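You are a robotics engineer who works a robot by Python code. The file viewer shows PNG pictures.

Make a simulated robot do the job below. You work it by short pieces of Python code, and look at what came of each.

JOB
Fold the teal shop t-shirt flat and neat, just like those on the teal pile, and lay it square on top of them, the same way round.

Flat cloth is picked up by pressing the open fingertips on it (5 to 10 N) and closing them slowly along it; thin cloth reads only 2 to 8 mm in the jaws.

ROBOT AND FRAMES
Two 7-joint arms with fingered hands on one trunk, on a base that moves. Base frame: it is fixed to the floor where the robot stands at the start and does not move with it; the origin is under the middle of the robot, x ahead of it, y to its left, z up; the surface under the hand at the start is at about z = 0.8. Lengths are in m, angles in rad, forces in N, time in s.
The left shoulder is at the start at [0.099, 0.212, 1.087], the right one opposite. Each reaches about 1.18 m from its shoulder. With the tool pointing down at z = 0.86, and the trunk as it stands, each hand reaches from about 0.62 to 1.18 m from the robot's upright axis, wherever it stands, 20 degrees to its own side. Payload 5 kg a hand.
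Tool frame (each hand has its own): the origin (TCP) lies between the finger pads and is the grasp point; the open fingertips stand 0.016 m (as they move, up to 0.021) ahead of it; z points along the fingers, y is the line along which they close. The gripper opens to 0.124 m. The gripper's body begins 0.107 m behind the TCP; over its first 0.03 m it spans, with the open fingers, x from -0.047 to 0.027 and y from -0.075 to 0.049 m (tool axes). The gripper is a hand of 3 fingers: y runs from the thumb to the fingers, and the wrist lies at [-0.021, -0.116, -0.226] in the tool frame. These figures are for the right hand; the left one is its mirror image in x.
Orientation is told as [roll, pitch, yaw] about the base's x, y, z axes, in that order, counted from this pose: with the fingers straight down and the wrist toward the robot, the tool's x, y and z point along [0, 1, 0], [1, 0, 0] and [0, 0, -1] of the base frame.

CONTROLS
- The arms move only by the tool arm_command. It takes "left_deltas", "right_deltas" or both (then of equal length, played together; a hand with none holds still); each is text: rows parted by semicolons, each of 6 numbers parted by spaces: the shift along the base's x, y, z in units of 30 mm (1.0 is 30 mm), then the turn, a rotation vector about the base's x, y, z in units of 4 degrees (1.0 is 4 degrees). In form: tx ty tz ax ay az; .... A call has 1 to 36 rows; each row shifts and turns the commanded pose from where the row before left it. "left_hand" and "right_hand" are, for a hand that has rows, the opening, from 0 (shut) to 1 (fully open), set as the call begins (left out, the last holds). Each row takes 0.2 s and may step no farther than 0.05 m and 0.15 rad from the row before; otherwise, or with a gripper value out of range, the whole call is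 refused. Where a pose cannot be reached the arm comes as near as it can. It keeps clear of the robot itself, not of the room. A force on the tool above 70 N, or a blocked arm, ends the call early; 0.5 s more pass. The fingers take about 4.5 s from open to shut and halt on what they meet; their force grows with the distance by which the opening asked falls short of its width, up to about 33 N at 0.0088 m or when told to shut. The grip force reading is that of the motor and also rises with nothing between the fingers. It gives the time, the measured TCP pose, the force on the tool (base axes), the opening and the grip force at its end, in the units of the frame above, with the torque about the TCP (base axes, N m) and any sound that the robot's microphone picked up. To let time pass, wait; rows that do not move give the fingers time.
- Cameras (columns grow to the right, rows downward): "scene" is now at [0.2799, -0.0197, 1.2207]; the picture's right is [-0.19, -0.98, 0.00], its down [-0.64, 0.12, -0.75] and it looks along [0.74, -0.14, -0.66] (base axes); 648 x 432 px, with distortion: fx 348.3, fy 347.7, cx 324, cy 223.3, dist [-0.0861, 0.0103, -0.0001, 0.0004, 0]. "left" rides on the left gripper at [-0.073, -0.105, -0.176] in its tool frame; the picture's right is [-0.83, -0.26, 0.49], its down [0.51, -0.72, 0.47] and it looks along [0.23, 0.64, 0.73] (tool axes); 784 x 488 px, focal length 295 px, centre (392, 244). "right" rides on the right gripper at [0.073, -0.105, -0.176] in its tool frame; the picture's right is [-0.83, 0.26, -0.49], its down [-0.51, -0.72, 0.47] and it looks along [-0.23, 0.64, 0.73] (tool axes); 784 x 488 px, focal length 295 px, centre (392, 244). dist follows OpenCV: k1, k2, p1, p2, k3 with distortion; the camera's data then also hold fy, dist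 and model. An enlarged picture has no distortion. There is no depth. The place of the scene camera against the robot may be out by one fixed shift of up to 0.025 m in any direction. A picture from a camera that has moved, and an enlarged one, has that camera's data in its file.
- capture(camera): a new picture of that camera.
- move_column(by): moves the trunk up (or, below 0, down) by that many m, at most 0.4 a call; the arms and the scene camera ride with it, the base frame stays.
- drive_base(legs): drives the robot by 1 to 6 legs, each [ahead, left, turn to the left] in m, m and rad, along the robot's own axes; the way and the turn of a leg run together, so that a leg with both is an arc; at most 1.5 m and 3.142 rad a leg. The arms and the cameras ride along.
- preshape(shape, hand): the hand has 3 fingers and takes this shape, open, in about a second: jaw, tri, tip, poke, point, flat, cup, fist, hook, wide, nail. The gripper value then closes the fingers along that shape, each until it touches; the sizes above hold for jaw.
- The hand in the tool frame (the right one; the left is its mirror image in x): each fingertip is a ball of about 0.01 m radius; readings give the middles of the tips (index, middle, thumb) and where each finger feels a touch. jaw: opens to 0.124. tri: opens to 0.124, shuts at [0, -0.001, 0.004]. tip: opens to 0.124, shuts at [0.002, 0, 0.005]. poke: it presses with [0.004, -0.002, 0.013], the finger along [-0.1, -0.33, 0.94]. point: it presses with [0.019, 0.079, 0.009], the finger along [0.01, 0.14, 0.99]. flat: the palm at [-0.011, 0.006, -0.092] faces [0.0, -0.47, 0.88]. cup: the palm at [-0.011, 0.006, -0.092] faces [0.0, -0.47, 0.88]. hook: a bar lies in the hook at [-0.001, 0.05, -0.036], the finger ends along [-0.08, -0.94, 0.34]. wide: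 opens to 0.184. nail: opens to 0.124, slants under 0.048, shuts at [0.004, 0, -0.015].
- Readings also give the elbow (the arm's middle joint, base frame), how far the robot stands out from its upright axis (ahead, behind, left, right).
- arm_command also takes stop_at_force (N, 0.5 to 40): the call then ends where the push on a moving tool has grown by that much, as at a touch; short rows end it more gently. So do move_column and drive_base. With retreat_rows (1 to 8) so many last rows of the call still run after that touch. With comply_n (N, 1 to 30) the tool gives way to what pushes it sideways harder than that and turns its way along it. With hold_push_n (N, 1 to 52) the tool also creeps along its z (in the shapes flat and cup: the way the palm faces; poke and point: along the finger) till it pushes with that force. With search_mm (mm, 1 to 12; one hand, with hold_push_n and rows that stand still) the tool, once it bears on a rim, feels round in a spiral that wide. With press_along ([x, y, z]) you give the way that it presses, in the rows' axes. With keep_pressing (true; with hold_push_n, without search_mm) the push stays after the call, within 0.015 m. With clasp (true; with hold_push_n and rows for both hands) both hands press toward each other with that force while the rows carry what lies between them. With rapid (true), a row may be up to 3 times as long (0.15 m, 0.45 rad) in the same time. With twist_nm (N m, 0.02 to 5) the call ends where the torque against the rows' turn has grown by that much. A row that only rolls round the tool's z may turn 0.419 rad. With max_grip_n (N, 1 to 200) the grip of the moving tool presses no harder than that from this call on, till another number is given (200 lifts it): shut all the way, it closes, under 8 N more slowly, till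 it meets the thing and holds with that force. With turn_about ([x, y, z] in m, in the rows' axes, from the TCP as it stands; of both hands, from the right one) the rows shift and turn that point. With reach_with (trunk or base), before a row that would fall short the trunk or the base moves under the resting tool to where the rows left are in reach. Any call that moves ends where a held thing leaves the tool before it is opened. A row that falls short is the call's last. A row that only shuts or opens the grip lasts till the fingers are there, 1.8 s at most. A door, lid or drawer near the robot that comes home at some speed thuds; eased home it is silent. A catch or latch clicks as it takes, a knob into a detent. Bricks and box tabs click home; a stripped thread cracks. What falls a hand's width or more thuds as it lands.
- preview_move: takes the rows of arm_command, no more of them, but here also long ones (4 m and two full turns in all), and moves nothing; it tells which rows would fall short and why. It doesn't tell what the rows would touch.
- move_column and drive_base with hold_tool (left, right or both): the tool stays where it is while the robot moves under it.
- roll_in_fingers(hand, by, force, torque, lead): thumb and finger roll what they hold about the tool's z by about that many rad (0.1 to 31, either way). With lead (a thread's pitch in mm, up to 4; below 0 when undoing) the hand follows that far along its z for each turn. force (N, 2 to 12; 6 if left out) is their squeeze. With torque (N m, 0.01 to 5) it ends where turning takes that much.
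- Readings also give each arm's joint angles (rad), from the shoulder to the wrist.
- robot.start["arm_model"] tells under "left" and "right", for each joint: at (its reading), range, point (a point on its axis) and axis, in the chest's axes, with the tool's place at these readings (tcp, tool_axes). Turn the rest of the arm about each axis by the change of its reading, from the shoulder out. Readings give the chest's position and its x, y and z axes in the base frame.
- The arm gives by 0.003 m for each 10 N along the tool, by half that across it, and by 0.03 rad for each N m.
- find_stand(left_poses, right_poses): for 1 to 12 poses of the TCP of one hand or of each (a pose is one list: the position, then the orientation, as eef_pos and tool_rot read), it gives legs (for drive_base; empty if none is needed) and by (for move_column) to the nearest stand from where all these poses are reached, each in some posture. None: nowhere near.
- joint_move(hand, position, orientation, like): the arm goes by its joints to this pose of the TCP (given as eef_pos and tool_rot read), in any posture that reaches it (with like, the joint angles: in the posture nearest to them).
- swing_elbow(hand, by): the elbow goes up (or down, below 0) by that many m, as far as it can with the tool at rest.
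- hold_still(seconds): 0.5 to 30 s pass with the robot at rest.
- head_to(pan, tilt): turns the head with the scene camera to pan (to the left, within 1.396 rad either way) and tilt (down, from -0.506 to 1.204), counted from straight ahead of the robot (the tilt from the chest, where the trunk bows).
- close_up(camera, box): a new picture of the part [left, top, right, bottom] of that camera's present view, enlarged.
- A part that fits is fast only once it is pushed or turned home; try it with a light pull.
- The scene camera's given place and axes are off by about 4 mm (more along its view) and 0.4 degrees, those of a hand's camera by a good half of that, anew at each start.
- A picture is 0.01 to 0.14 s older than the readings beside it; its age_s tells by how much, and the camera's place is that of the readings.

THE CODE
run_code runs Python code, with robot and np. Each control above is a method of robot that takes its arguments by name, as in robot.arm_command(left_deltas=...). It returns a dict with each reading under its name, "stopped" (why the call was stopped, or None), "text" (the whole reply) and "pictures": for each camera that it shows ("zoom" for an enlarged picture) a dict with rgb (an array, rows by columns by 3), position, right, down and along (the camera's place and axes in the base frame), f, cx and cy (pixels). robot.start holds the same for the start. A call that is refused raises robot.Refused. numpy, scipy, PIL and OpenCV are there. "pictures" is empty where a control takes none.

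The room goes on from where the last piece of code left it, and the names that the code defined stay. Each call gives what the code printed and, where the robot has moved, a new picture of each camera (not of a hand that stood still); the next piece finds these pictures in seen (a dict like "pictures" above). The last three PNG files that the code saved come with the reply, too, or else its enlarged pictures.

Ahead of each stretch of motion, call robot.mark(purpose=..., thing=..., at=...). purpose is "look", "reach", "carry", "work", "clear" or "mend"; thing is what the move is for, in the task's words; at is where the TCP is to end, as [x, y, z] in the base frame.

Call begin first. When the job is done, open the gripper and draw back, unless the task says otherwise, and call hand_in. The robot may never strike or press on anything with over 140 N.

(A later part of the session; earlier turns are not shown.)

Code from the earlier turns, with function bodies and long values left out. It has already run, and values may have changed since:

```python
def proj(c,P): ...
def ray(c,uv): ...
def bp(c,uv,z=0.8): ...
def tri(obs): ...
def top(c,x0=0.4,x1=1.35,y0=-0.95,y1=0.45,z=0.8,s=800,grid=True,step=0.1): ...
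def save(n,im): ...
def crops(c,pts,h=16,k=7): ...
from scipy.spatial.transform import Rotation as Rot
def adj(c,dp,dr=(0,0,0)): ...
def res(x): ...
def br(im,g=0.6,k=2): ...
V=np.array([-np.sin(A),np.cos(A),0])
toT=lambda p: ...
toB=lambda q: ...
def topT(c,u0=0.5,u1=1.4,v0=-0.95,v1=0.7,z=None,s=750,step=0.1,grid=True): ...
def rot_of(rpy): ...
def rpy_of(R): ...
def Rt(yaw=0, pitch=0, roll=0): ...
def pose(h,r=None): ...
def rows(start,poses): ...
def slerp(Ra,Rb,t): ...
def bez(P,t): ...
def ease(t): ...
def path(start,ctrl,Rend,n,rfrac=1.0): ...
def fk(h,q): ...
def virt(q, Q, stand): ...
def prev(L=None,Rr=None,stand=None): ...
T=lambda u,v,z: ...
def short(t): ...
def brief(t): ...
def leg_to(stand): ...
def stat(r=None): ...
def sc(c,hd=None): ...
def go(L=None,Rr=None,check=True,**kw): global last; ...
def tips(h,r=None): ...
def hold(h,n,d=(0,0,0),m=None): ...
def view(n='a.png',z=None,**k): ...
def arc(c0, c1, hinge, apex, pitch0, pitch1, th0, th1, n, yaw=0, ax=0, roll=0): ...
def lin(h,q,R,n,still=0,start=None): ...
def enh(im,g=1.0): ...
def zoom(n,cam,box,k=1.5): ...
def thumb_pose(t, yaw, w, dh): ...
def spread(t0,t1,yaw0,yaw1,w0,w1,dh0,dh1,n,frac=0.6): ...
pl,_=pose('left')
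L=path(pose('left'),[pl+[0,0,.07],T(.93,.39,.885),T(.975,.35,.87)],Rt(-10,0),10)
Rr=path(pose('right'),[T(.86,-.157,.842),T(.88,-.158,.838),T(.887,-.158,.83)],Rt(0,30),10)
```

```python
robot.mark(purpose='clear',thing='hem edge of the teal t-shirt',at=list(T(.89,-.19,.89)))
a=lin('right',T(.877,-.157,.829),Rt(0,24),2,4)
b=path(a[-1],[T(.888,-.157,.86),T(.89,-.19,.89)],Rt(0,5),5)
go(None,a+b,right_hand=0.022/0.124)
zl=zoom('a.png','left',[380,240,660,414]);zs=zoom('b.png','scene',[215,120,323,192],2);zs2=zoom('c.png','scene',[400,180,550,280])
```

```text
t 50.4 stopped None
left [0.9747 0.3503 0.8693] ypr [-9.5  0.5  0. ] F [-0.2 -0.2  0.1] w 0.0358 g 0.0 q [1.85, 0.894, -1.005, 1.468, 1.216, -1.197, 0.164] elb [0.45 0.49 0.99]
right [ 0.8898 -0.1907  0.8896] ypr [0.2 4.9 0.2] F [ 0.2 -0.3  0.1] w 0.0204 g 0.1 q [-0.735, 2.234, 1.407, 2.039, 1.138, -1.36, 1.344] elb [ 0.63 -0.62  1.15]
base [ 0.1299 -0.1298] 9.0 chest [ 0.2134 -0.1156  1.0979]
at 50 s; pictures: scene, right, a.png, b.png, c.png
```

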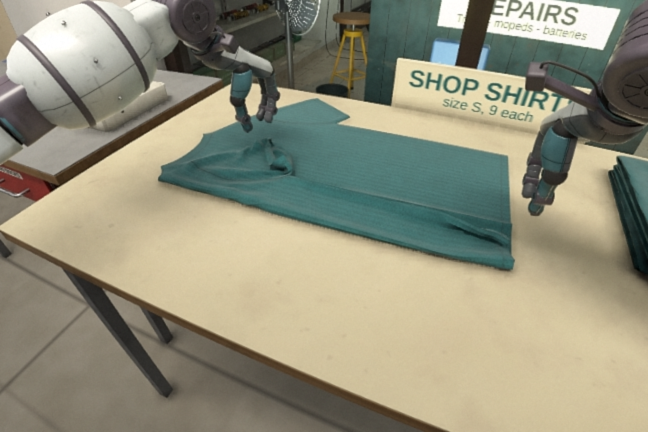

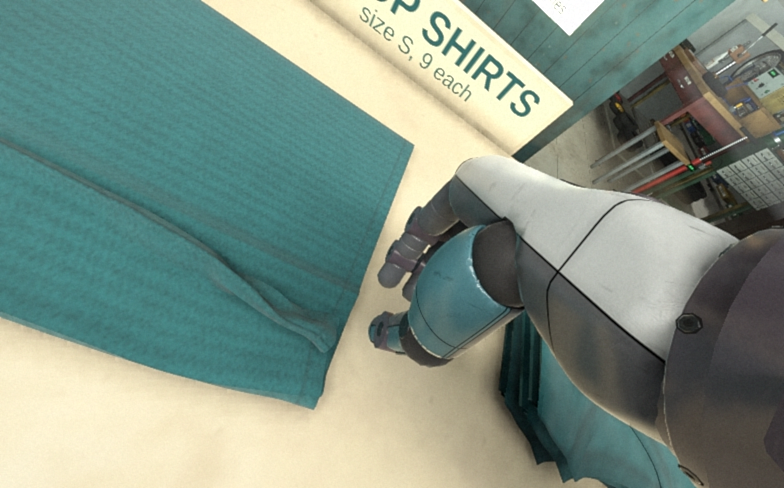

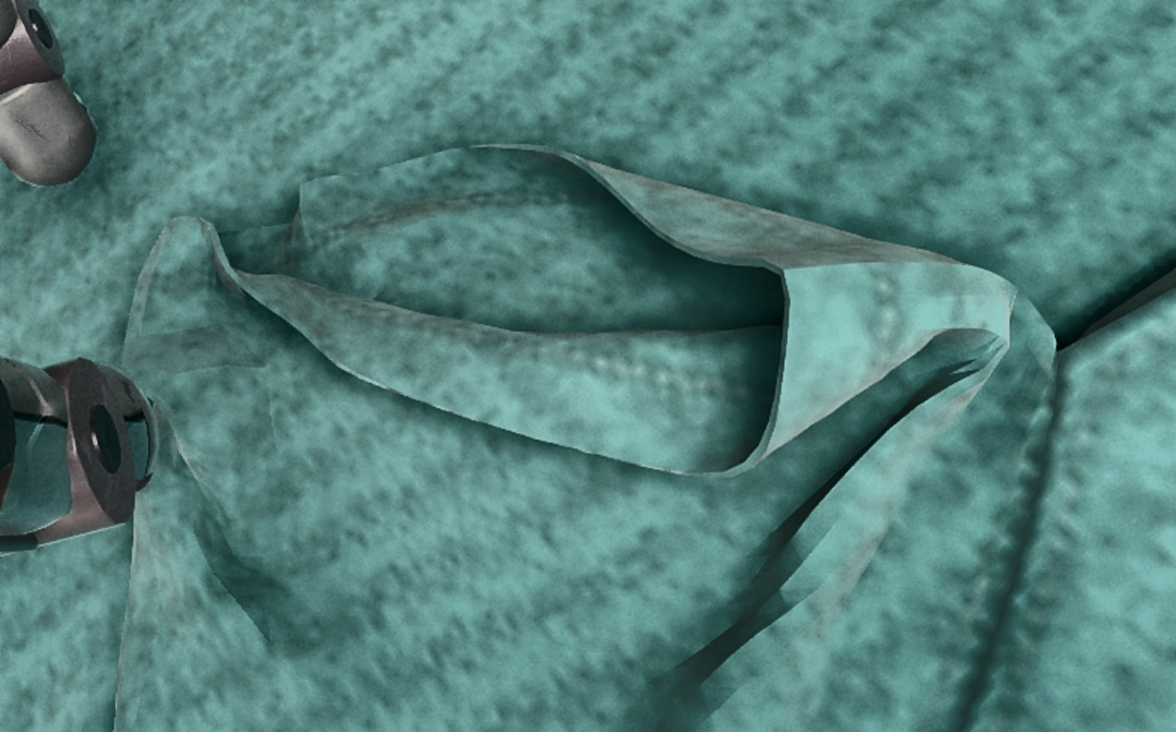

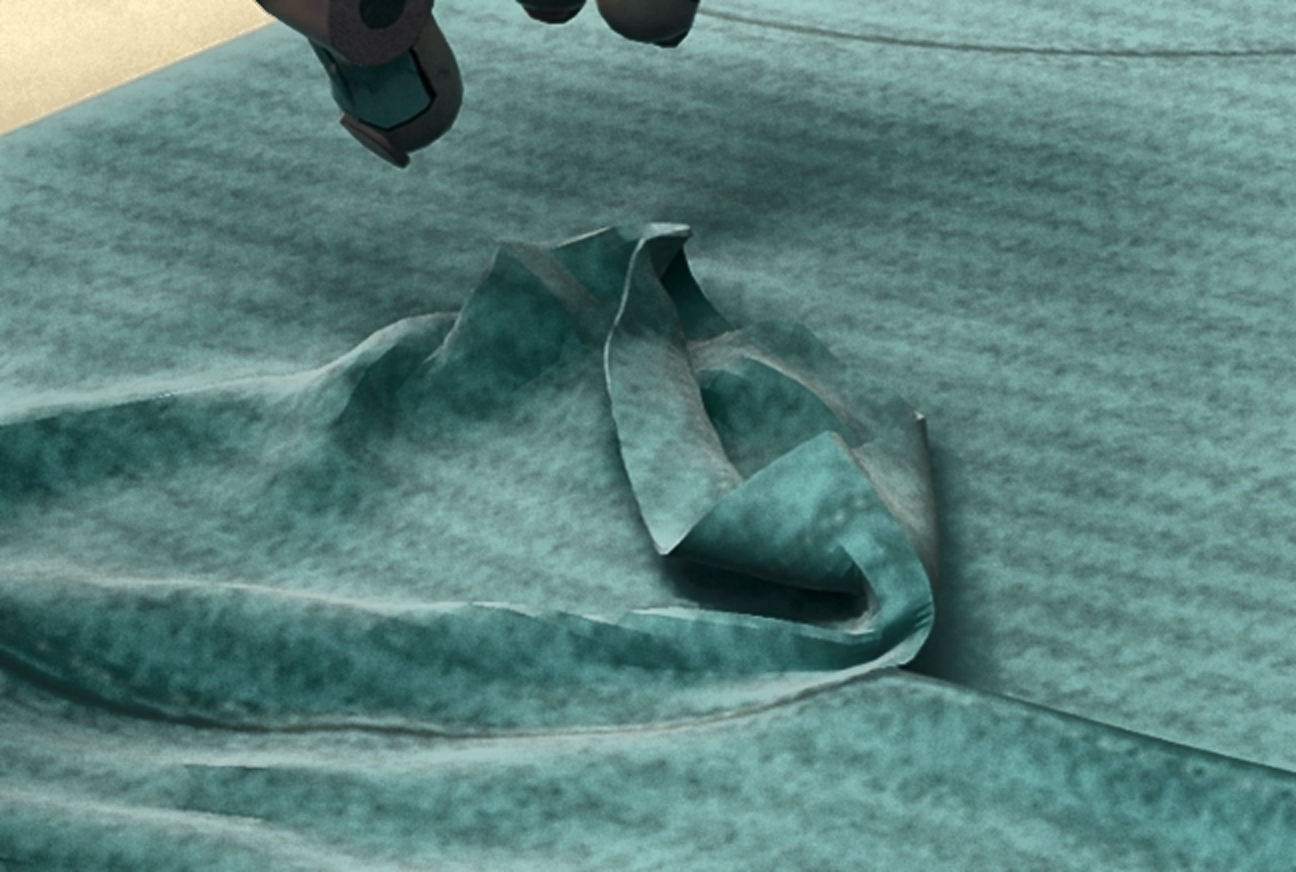

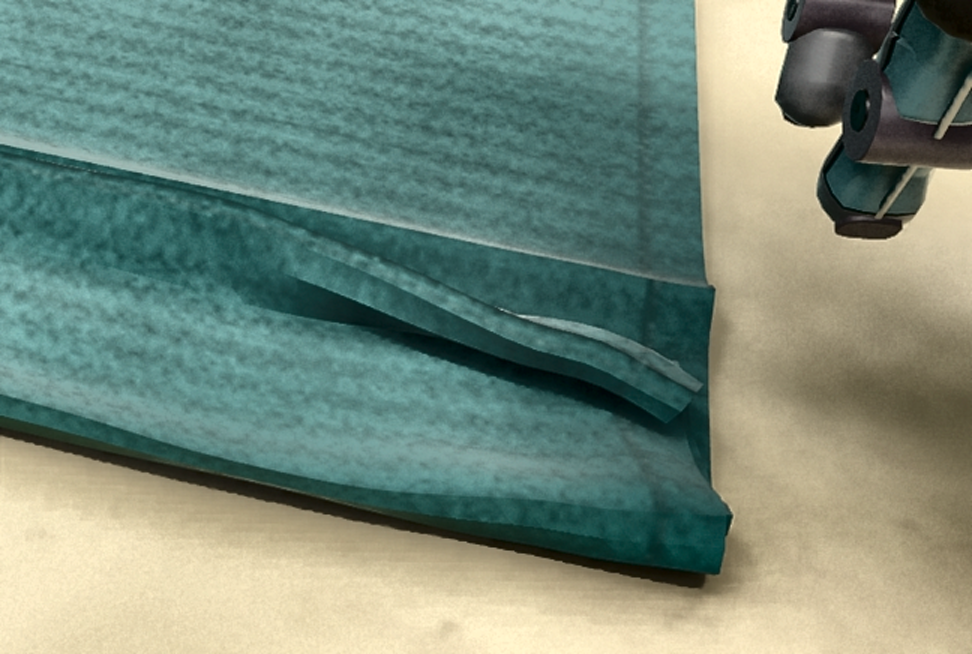

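```python
for nm,a,b in [('corner top',(785,270),(832,433)),('cuff near',(735,474),(665,553)),('cuff far',(565,155),(920,415)),('tip',(205,220),(688,230)),('tip2',(125,365),(498,242)),('pit',(1057,348),(900,667))]:
    p,e=tri([(zl,np.array(a)/1.5),(zs,np.array(b)/2)]);print(nm,toT(p),np.round(e,4))
lp=robot.capture(camera='left')['pictures']['left']
save('b.png',enh(topT(lp,0.8,1.08,0.14,0.5,0.815,3000,0.02)))
```

```text
corner top [0.9161 0.2573 0.8387] [0.0006 0.0006]
cuff near [0.9011 0.282  0.8178] [0.0015 0.0015]
cuff far [0.9604 0.2658 0.8161] [0.0002 0.0002]
tip [0.9899 0.3287 0.8249] [0.0009 0.0009]
tip2 [0.9749 0.3595 0.8233] [0.0021 0.0021]
pit [0.8923 0.2334 0.8132] [0.001 0.001]
at 50 s; pictures: b.png
```

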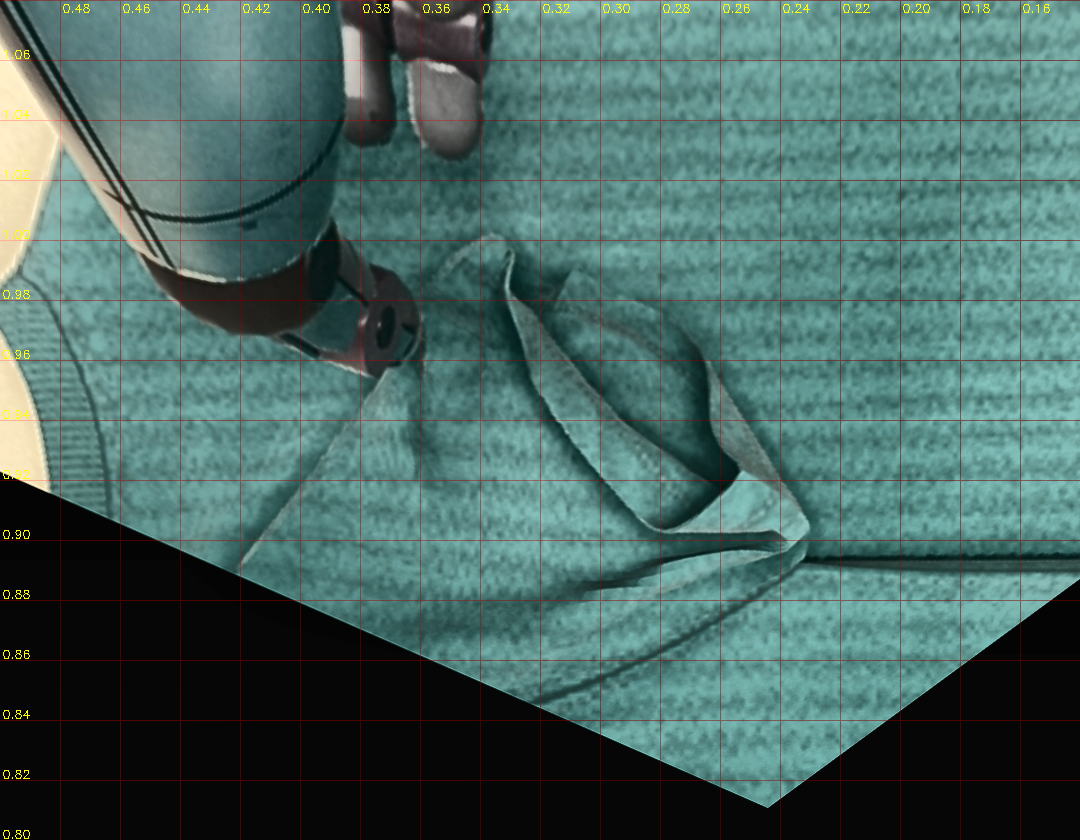

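```python
q=T(.916,.255,.833);R=Rt(-55,0)
robot.mark(purpose='mend',thing='curled cuff of the teal t-shirt',at=list(q))
go(path(pose('left'),[T(.93,.28,.885),q+[0,0,.045],q],R,10),None)
zs=zoom('a.png','scene',[215,100,353,192])
go(hold('left',8),None,left_hand=0,max_grip_n=10,check=False)
zs=zoom('b.png','scene',[215,100,353,192])
```

```text
t 52.8 stopped None
left [0.9166 0.2548 0.8331] ypr [-55.5  -0.2   0.2] F [-0.2 -0.1  0. ] w 0.0358 g 0.0 q [1.772, 0.862, -0.97, 1.501, 1.635, -1.267, -0.618] elb [0.45 0.48 0.97]
right [ 0.8901 -0.1905  0.8894] ypr [0.2 5.1 0.1] F [ 0.1 -0.2  0.2] w 0.0204 g 0.0 q [-0.735, 2.234, 1.407, 2.037, 1.14, -1.36, 1.342] elb [ 0.63 -0.62  1.15]
base [ 0.1299 -0.1298] 9.0 chest [ 0.2136 -0.1155  1.0983]
t 56.6 stopped None
left [0.9167 0.2547 0.8328] ypr [-55.4  -0.2   0.2] F [-0.1 -0.3  0. ] w 0.0 g 9.7 q [1.772, 0.86, -0.97, 1.501, 1.634, -1.267, -0.616] elb [0.45 0.48 0.97]
right [ 0.8901 -0.1905  0.8894] ypr [0.2 5.1 0.1] F [-0.2 -0.3  0.1] w 0.0204 g 0.0 q [-0.735, 2.234, 1.405, 2.037, 1.14, -1.36, 1.342] elb [ 0.63 -0.62  1.15]
base [ 0.1299 -0.1298] 9.0 chest [ 0.2135 -0.1155  1.0983]
at 57 s; pictures: scene, left, a.png, b.png
```

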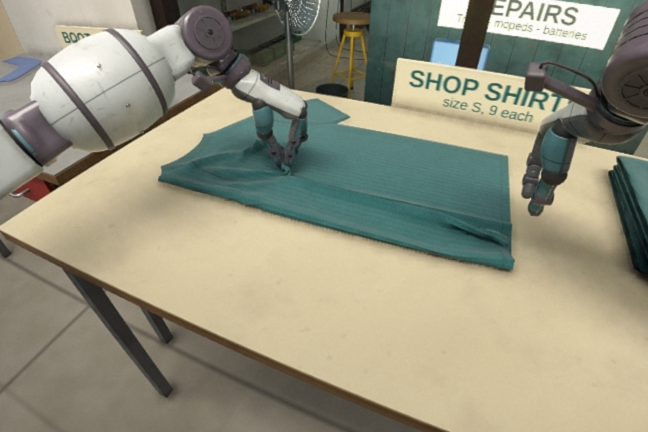

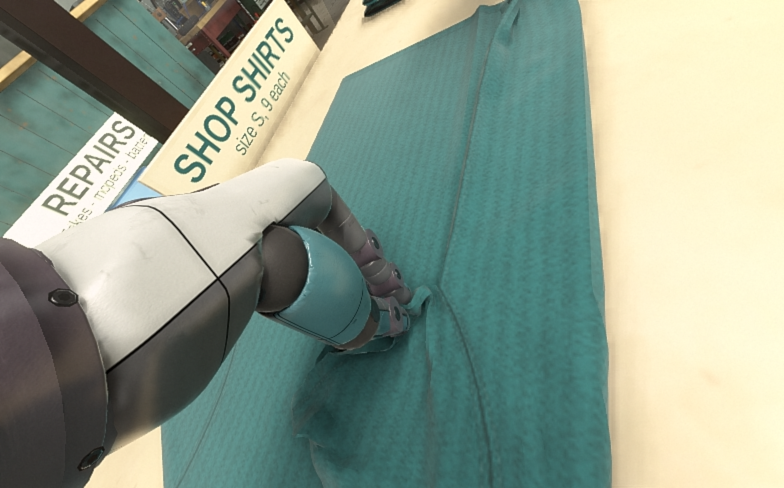

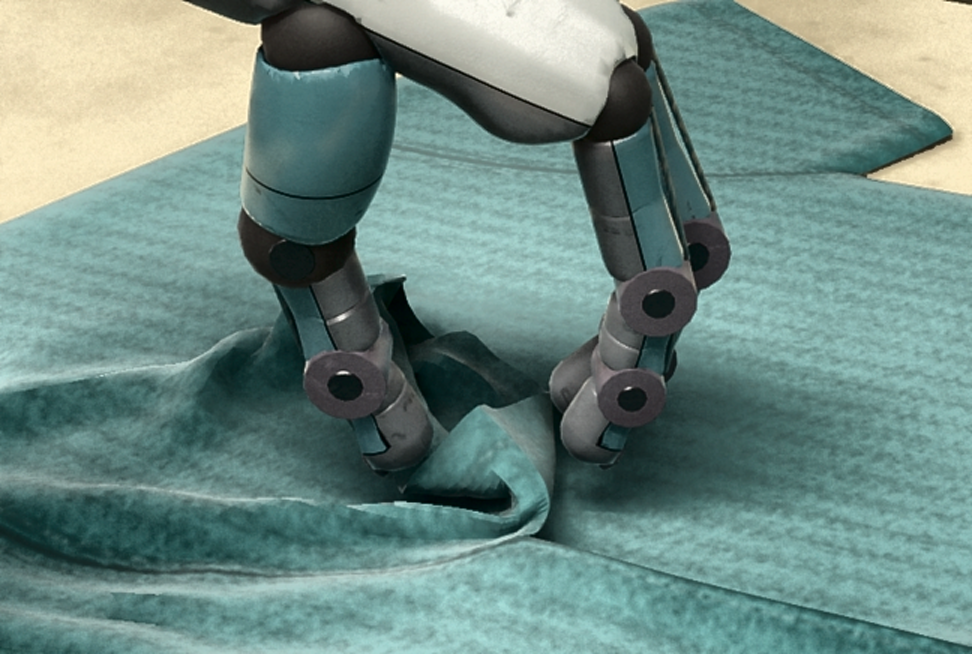

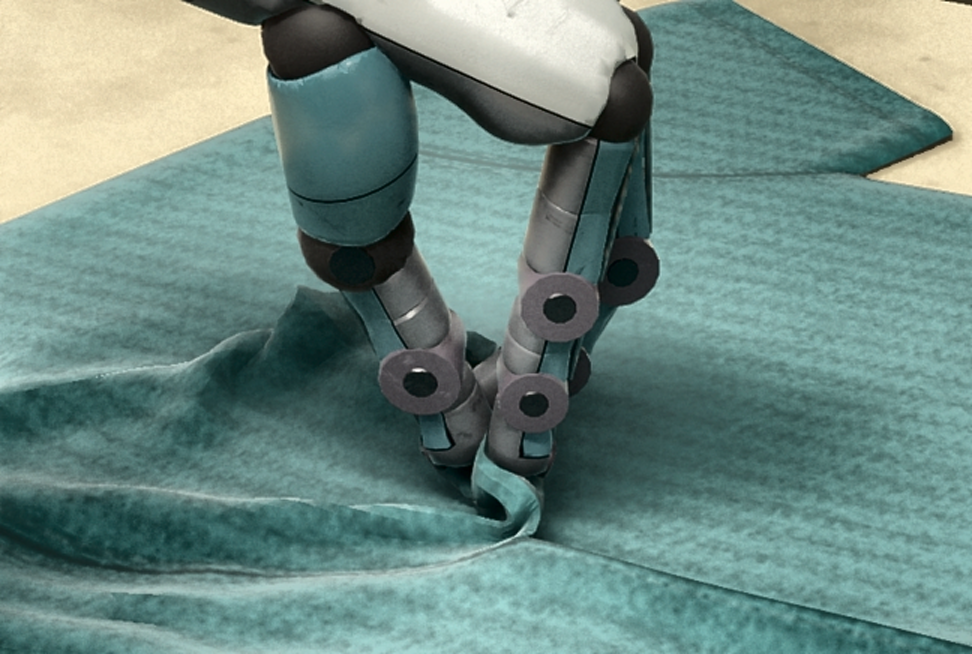

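```python
q=T(.933,.216,.828)
go(path(pose('left'),[T(.925,.24,.842),T(.932,.222,.835),q],Rt(-50,30),7),None)
zs=zoom('b.png','scene',[215,100,383,212])
```

```text
t 58.7 stopped None
left [0.932  0.2163 0.8278] ypr [-49.9  30.2  -0.3] F [0.5 0.8 0. ] w 0.0 g 10.1 q [1.988, 0.606, -1.22, 1.318, 1.388, -1.635, -0.358] elb [0.56 0.4  1.01]
right [ 0.89   -0.1904  0.8892] ypr [0.2 5.1 0.1] F [-0.2 -0.1  0.1] w 0.0204 g 0.2 q [-0.738, 2.236, 1.403, 2.035, 1.138, -1.358, 1.344] elb [ 0.63 -0.62  1.15]
base [ 0.1299 -0.1298] 9.0 chest [ 0.2129 -0.1152  1.0998]
at 59 s; pictures: scene, left, b.png
```

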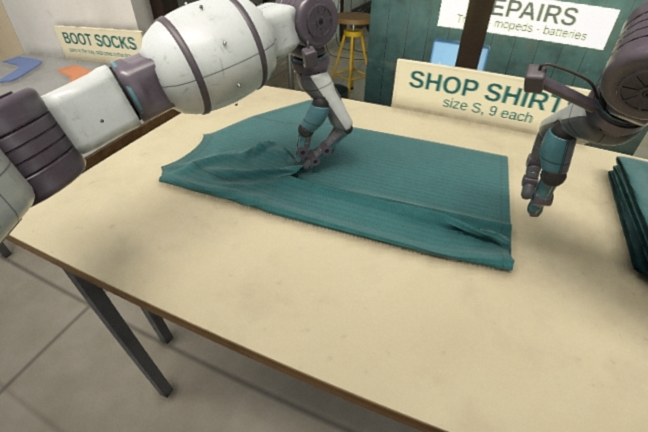

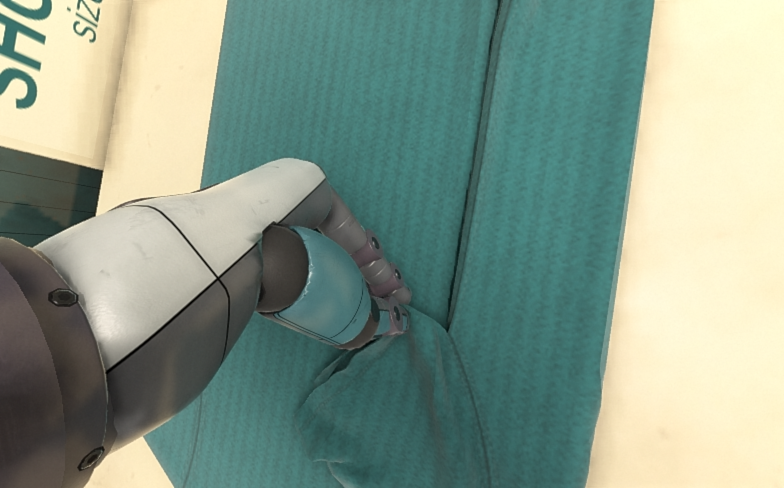

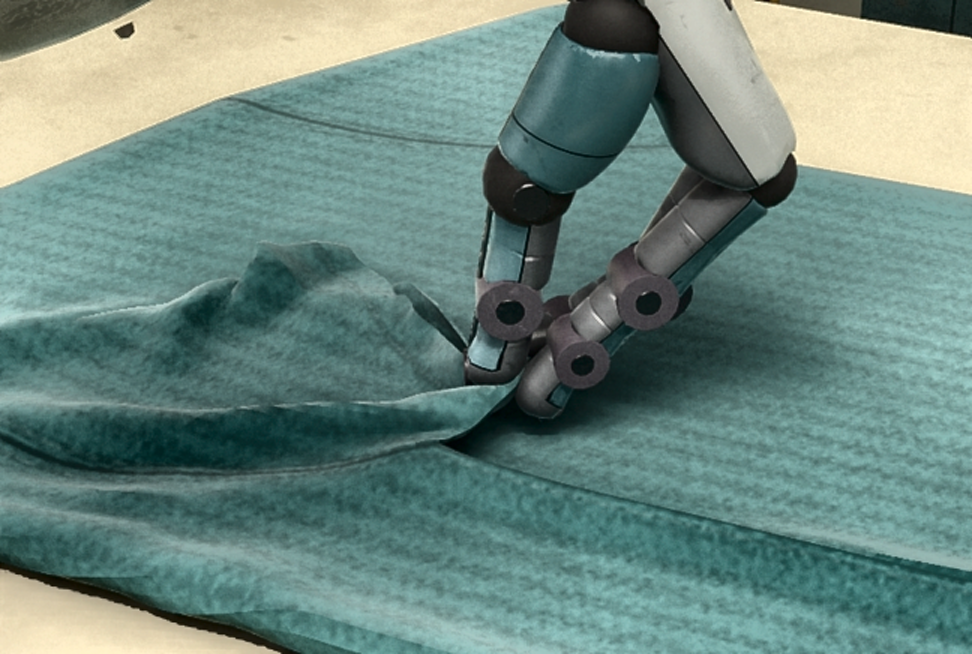

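```python
robot.mark(purpose='clear',thing='cuff of the teal t-shirt',at=list(T(1.0,.22,.91)))
a=lin('left',T(.934,.214,.830),Rt(-50,26),2,3)
b=path(a[-1],[T(.945,.20,.86),T(.97,.21,.90),T(1.0,.22,.91)],Rt(-10,0),8)
go(a+b,None,left_hand=0.028/0.124,max_grip_n=200)
zs=zoom('a.png','scene',[150,100,360,240]);view('b.png')
```

```text
t 61.8 stopped None
left [1.0009 0.2201 0.9096] ypr [-10.   -0.1  -0.1] F [ 0.4 -0.2 -0.3] w 0.0286 g 0.1 q [1.937, 0.744, -1.061, 1.529, 1.122, -1.279, 0.368] elb [0.51 0.45 1.01]
right [ 0.89   -0.1904  0.8894] ypr [0.2 5.1 0.1] F [-0.2 -0.2  0.1] w 0.0204 g 0.1 q [-0.735, 2.234, 1.407, 2.037, 1.14, -1.36, 1.342] elb [ 0.63 -0.62  1.15]
base [ 0.1299 -0.1298] 9.0 chest [ 0.2133 -0.1149  1.0982]
at 62 s; pictures: scene, left, a.png, b.png
```

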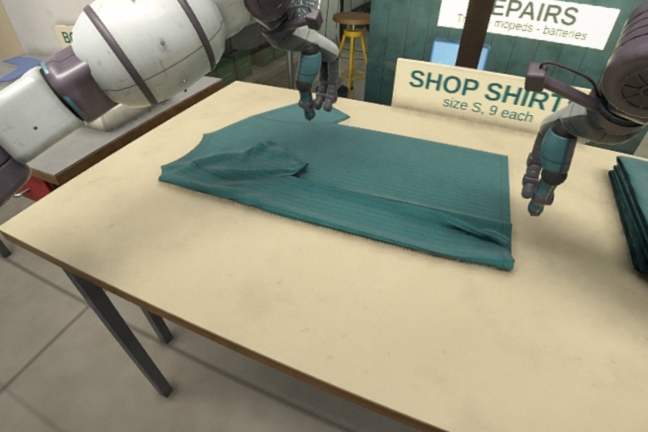

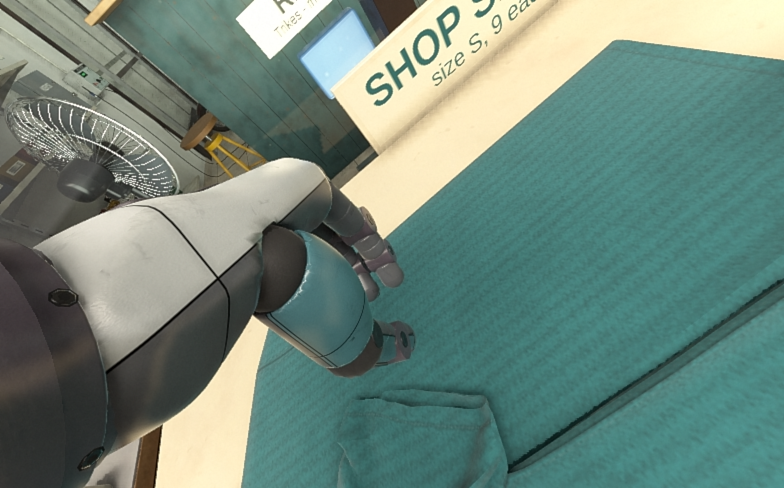

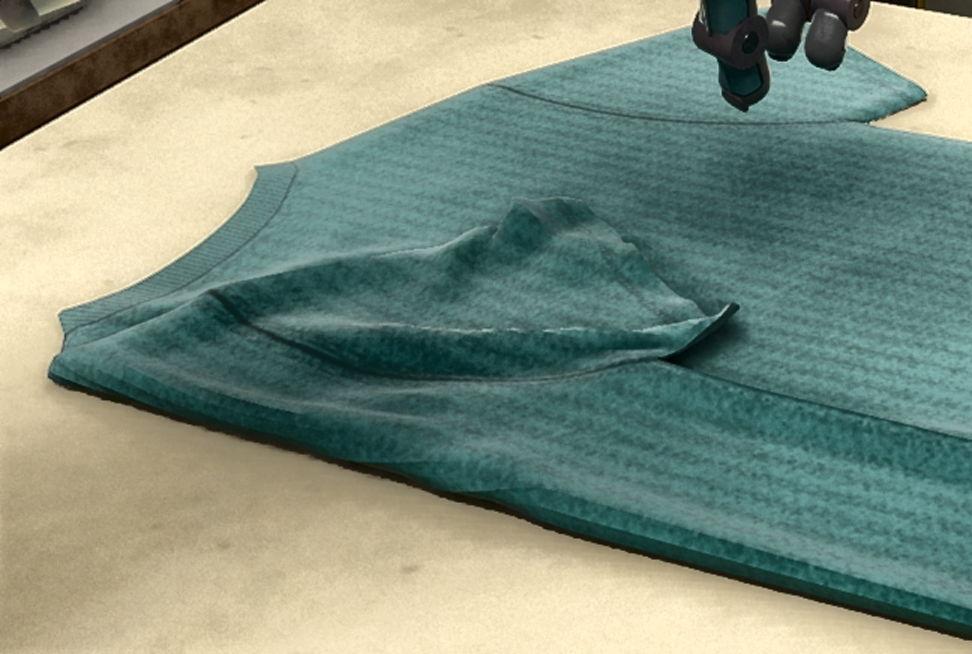

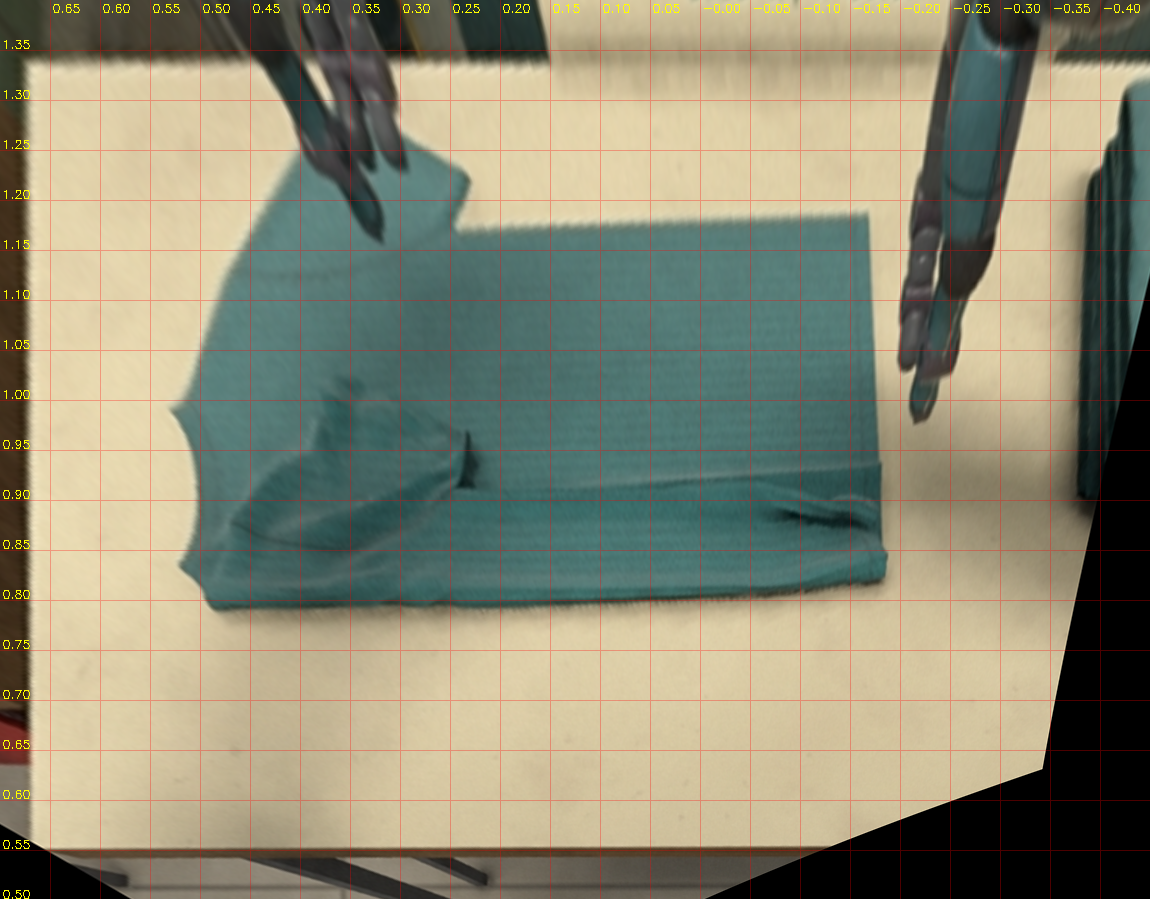

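```python
def Rw(yaw,tilt):
    # yaw about the vertical, then tilt about the table's long axis
    return Rot.from_rotvec(V*np.radians(tilt)).as_matrix()@Rt(yaw)
L=[(T(1.28,.357,.88),Rt(22)),(T(1.28,.357,.815),Rt(22)),(T(1.2,.355,.94),Rw(12,-5)),(T(1.06,.35,1.0),Rw(2,-12)),(T(.92,.345,.94),Rw(-8,-22)),(T(.855,.34,.828),Rw(-17,-30)),(T(.83,.34,.88),Rw(-17,-20))]
Rr=[(T(1.168,-.152,.88),Rt(-30)),(T(1.168,-.152,.815),Rt(-30)),(T(1.14,-.153,.86),Rw(-14,-5)),(T(1.085,-.155,.88),Rw(2,-12)),(T(1.03,-.157,.86),Rw(18,-22)),(T(1.01,-.158,.828),Rw(35,-30)),(T(.99,-.158,.88),Rw(35,-20))]
for hd in (-10,0,9):
  for u in (0.22,0.26):
    for v in (-0.08,0.0,0.08):
        print((u,v,hd),brief(prev(L,Rr,(u,v,hd))))
```

```text
(0.22, -0.08, -10) r:row 1, 2, 3, 4, 5 (row 1: joint 2 at its end (1 is at the shoulder); short by 0.189 m
(0.22, 0.0, -10) r:row 1, 2, 3, 4 (row 1: joint 2 at its end (1 is at the shoulder); short by 0.134 m an
(0.22, 0.08, -10) l:row 6, 7 (row 6: joint 4 at its end (1 is at the shoulder); short by 0.06 m and 0.105 | r:row 1, 2, 3 (row 1: joint 2 at its end (1 is at the shoulder); short by 0.085 m and 0
(0.26, -0.08, -10) r:row 1, 2, 3, 4, 5 (row 1: joint 2 at its end (1 is at the shoulder); short by 0.163 m
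(0.26, 0.0, -10) l:row 6, 7 (row 6: joint 4 at its end (1 is at the shoulder); short by 0.055 m and 0.08 | r:row 1, 2, 3, 4 (row 1: joint 2 at its end (1 is at the shoulder); short by 0.105 m an
(0.26, 0.08, -10) l:row 6, 7 (row 6: joint 4 at its end (1 is at the shoulder); short by 0.131 m and 0.20 | r:row 1, 2, 3 (row 1: joint 2 at its end (1 is at the shoulder); short by 0.051 m and 0
(0.22, -0.08, 0) r:row 1, 2, 3 (row 1: joint 2 at its end (1 is at the shoulder); short by 0.074 m and 0
(0.22, 0.0, 0) r:row 1, 2 (row 1: joint 2 at its end (1 is at the shoulder); short by 0.017 m and 0.03
(0.22, 0.08, 0) l:row 7 (row 7: joint 4 at its end (1 is at the shoulder); short by 0.03 m and 0.087 ra
(0.26, -0.08, 0) r:row 1, 2, 3 (row 1: joint 2 at its end (1 is at the shoulder); short by 0.049 m and 0
(0.26, 0.0, 0) l:row 7 (row 7: joint 4 at its end (1 is at the shoulder); short by 0.04 m and 0.122 ra
(0.26, 0.08, 0) l:row 6, 7 (row 6: joint 4 at its end (1 is at the shoulder); short by 0.083 m and 0.14
(0.22, -0.08, 9) OK
(0.22, 0.0, 9) OK
(0.22, 0.08, 9) OK
(0.26, -0.08, 9) OK
(0.26, 0.0, 9) OK
(0.26, 0.08, 9) l:row 7 (row 7: joint 4 at its end (1 is at the shoulder); short by 0.056 m and 0.175 r
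at 62 s; pictures: scene
```

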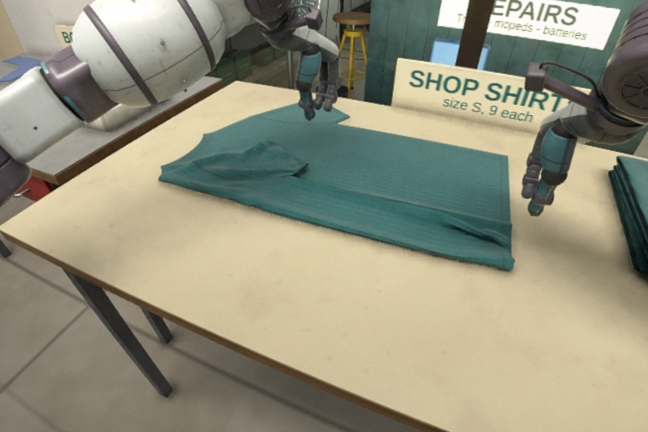

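```python
robot.mark(purpose='reach',thing='far sleeve and far hem corner of the teal t-shirt',at=list(T(1.265,.348,.815)))
last=robot.drive_base(legs=[leg_to((0.24,-0.03,9))]);stat()
OP=0.029/0.124
L=path(pose('left'),[T(1.24,.345,.91),T(1.265,.348,.88),T(1.265,.348,.835)],Rt(22),10)
Rr=path(pose('right'),[T(1.13,-.13,.90),T(1.158,-.14,.88),T(1.158,-.14,.835)],Rt(-30),10)
go(L,Rr,left_hand=OP,right_hand=OP)
print(tips('left'),tips('right'))
cl=robot.capture(camera='left')['pictures']['left'];cr=robot.capture(camera='right')['pictures']['right']
save('a.png',np.hstack([topT(cl,1.08,1.38,0.2,0.5,0.8,2000,0.02),topT(cr,1.0,1.3,-0.28,0.02,0.8,2000,0.02)]));view('b.png')
```

```text
t 63.8 stopped None
left [1.1105 0.3171 0.9108] ypr [-10.2  -0.1   0.2] F [-0.5 -0.1  0. ] w 0.0286 g 0.1 q [1.939, 0.744, -1.061, 1.529, 1.121, -1.279, 0.367] elb [0.62 0.55 1.01]
right [ 0.999  -0.0924  0.89  ] ypr [0.1 5.  0.1] F [-0.2 -0.2  0.4] w 0.0204 g 0.1 q [-0.735, 2.236, 1.407, 2.037, 1.141, -1.36, 1.344] elb [ 0.74 -0.53  1.15]
base [ 0.2407 -0.0285] 8.8 chest [ 0.3223 -0.0159  1.0984]
t 66.5 stopped None
left [1.2658 0.3484 0.8349] ypr [21.8  0.  -0.2] F [-0.3 -0.   0.2] w 0.0286 g 0.0 q [1.998, 0.415, -1.162, 0.935, 0.81, -1.215, 0.731] elb [0.72 0.43 1.01]
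right [ 1.1583 -0.1398  0.8352] ypr [-30.    0.   -0.1] F [-0.4 -0.1  0.3] w 0.0278 g 0.1 q [-0.822, 2.41, 1.347, 1.616, 1.002, -1.44, 1.639] elb [ 0.79 -0.46  1.12]
base [ 0.2408 -0.0285] 8.8 chest [ 0.3229 -0.0154  1.0977]
[[1.2914 0.349  0.8299]
 [1.2822 0.3708 0.8293]
 [1.2427 0.3391 0.831 ]] [[ 1.1828 -0.1444  0.8299]
 [ 1.1709 -0.1663  0.83  ]
 [ 1.1368 -0.1278  0.8324]]
Traceback (most recent call last):
  File "code40", line 10, in <module>
    save('a.png',np.hstack([topT(cl,1.08,1.38,0.2,0.5,0.8,2000,0.02),topT(cr,1.0,1.3,-0.28,0.02,0.8,2000,0.02)]));view('b.png')
                 ~~~~~~~~~^^^^^^^^^^^^^^^^^^^^^^^^^^^^^^^^^^^^^^^^^^^^^^^^^^^^^^^^^^^^^^^^^^^^^^^^^^^^^^^^^^^^^^
ValueError: all the input array dimensions except for the concatenation axis must match exactly, but along dimension 0, the array at index 0 has size 599 and the array at index 1 has size 600
at 66 s; pictures: scene, right, left
```

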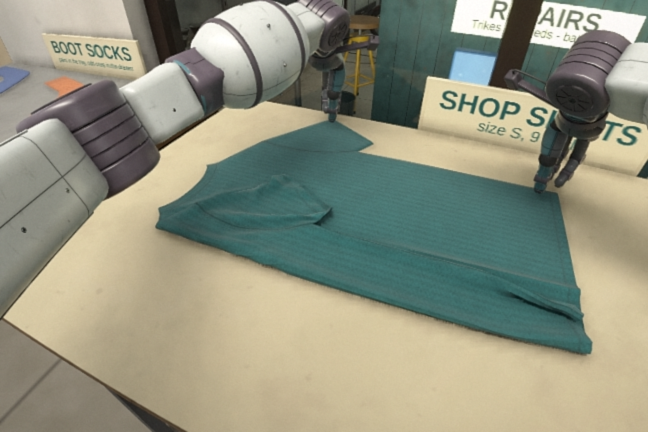

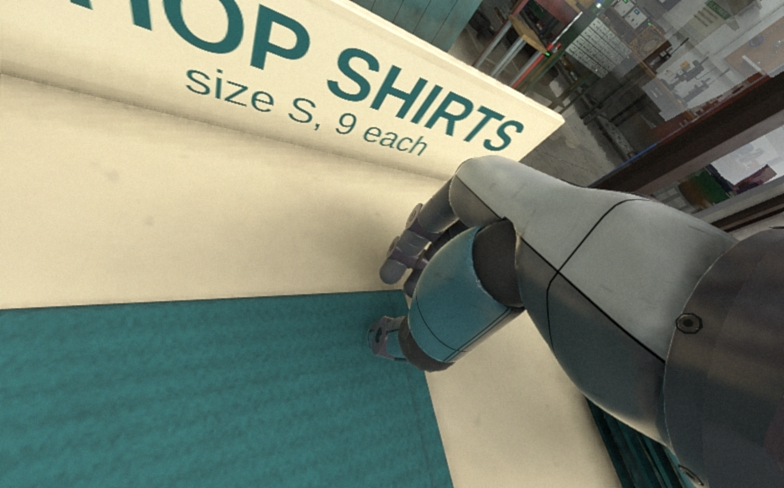

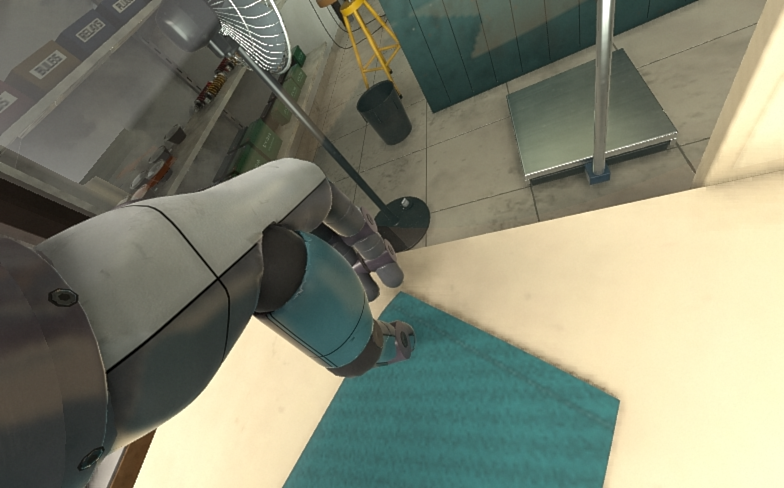

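```python
def hs(*ims):
    H=min(i.shape[0] for i in ims);return np.hstack([i[:H] for i in ims])
print('L tip',toT(bp(cl,(400,291.5),.8)),'cuff',toT(bp(cl,(620,400),.8)),'R corner',toT(bp(cr,(403,289),.8)))
save('a.png',hs(topT(cl,1.08,1.38,0.2,0.5,0.8,2000,0.02),topT(cr,1.0,1.3,-0.28,0.02,0.8,2000,0.02)));view('b.png',z=0.8)
```

```text
L tip [1.2919 0.3607 0.8   ] cuff [1.2126 0.2247 0.8   ] R corner [ 1.1839 -0.1766  0.8   ]
at 66 s; pictures: a.png, b.png
```

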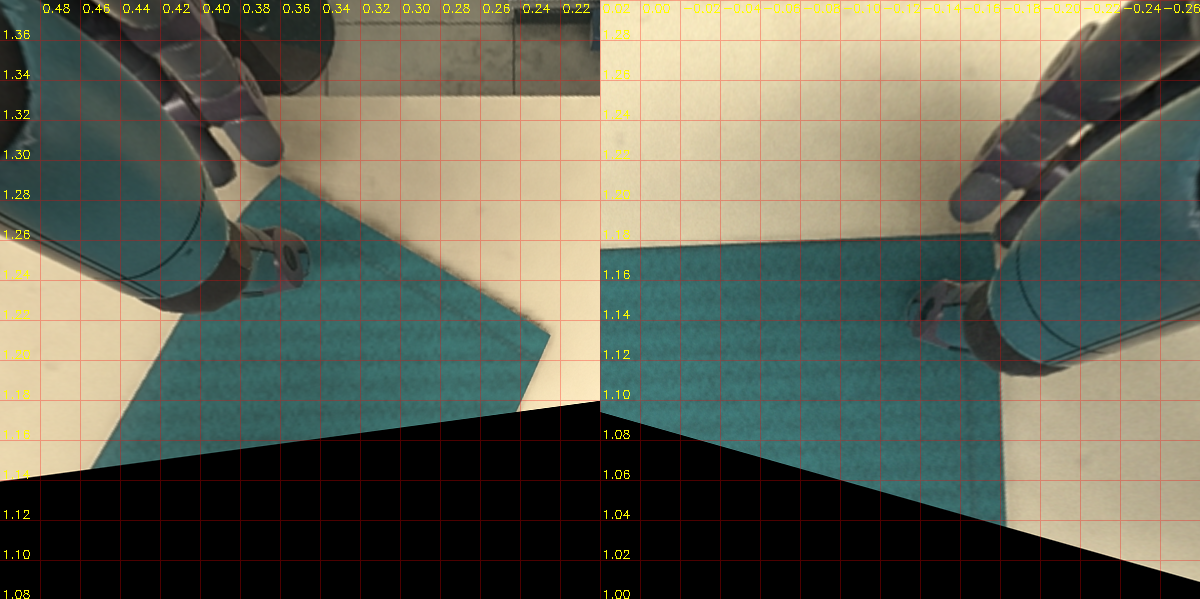

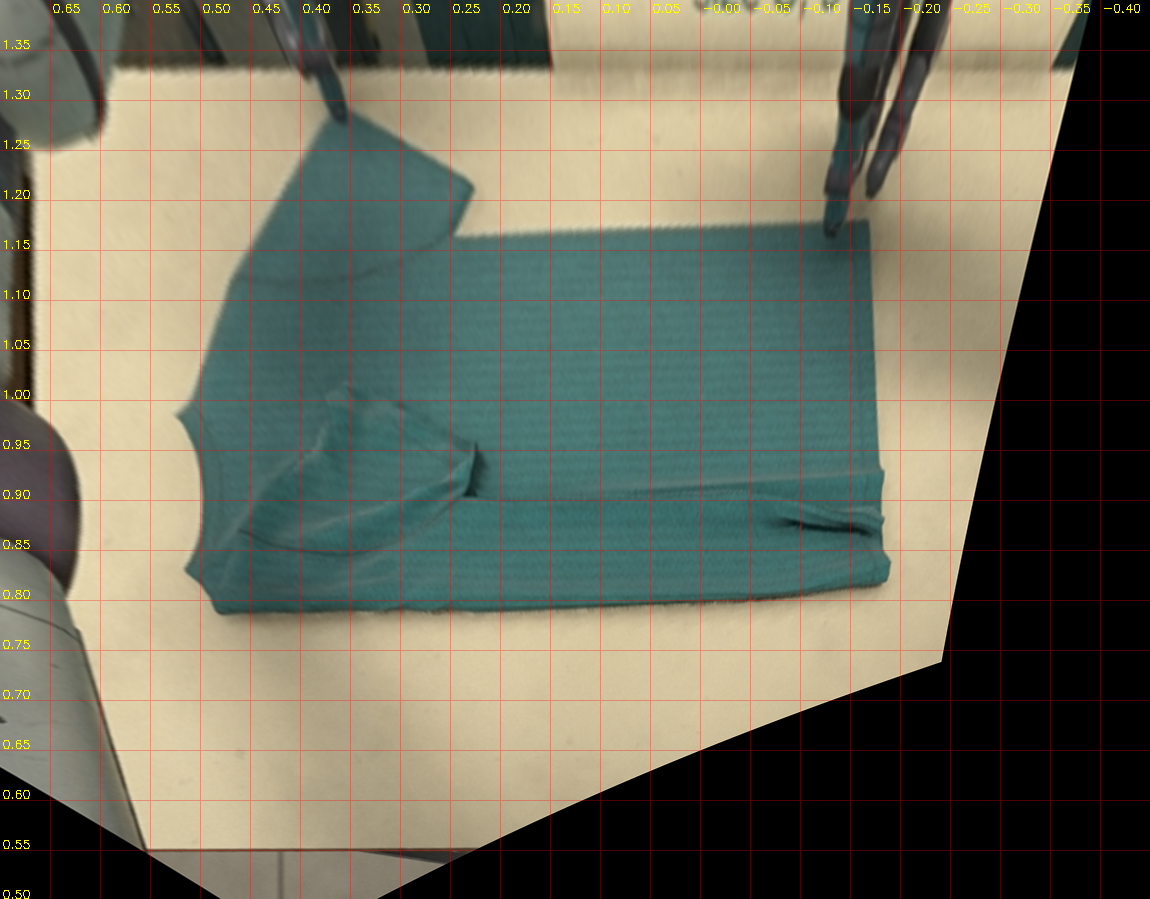

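```python
go(lin('left',T(1.254,.3445,.8195),Rt(22,-1),2,4),lin('right',T(1.153,-.145,.8195),Rt(-30,-2),2,4),hold_push_n=6)
ok=min(last['left_wrist_force'][2],last['right_wrist_force'][2])>3.5
print(ok,tips('left'),tips('right'))
if ok:
    robot.mark(purpose='work',thing='pinch the far side of the teal t-shirt',at=list(T(1.243,.34,.815)))
    go(hold('left',9,(-0.011,-0.0045,0),5),hold('right',9,(-0.006,0.004,0),5),hold_push_n=6,left_hand=0,right_hand=0,max_grip_n=20)
    print(tips('left'),tips('right'))
    zoom('a.png','left',[300,220,560,400]);zoom('c.png','right',[240,220,500,400]);view('b.png',z=0.8)
```

```text
t 68.2 stopped None
left [1.2533 0.3445 0.8146] ypr [22.1 -1.1  0. ] F [ 0.2 -0.   6.8] w 0.029 g 0.0 q [1.958, 0.447, -1.166, 1.016, 0.768, -1.211, 0.791] elb [0.71 0.44 0.99]
right [ 1.1527 -0.1445  0.8157] ypr [-30.1  -1.8   0.2] F [0.6 0.3 5.3] w 0.0307 g 0.0 q [-0.836, 2.398, 1.321, 1.651, 0.948, -1.422, 1.688] elb [ 0.79 -0.46  1.12]
base [ 0.2408 -0.0285] 8.8 chest [ 0.3221 -0.0155  1.098 ]
True [[1.279  0.3452 0.8101]
 [1.2697 0.367  0.8095]
 [1.2315 0.3354 0.8107]] [[ 1.1773 -0.1491  0.8112]
 [ 1.1653 -0.171   0.8112]
 [ 1.1309 -0.1321  0.8122]]
t 70.6 stopped None
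left [1.2428 0.3395 0.815 ] ypr [22.2 -1.2  0.1] F [ 0.3 -0.9  6. ] w 0.0 g 19.7 q [1.946, 0.468, -1.164, 1.075, 0.756, -1.234, 0.819] elb [0.7  0.45 0.99]
right [ 1.1464 -0.1398  0.8152] ypr [-30.1  -1.8   0.3] F [-1.1  0.8  4.8] w 0.0 g 20.0 q [-0.834, 2.398, 1.318, 1.669, 0.946, -1.431, 1.703] elb [ 0.79 -0.46  1.12]
base [ 0.2408 -0.0285] 8.8 chest [ 0.3221 -0.0156  1.098 ]
[[1.2498 0.3375 0.8105]
 [1.2396 0.3558 0.8104]
 [1.232  0.3384 0.8104]] [[ 1.1542 -0.1345  0.8105]
 [ 1.1388 -0.1533  0.8112]
 [ 1.1413 -0.1383  0.8106]]
at 71 s; pictures: scene, right, left, a.png, c.png, b.png
```

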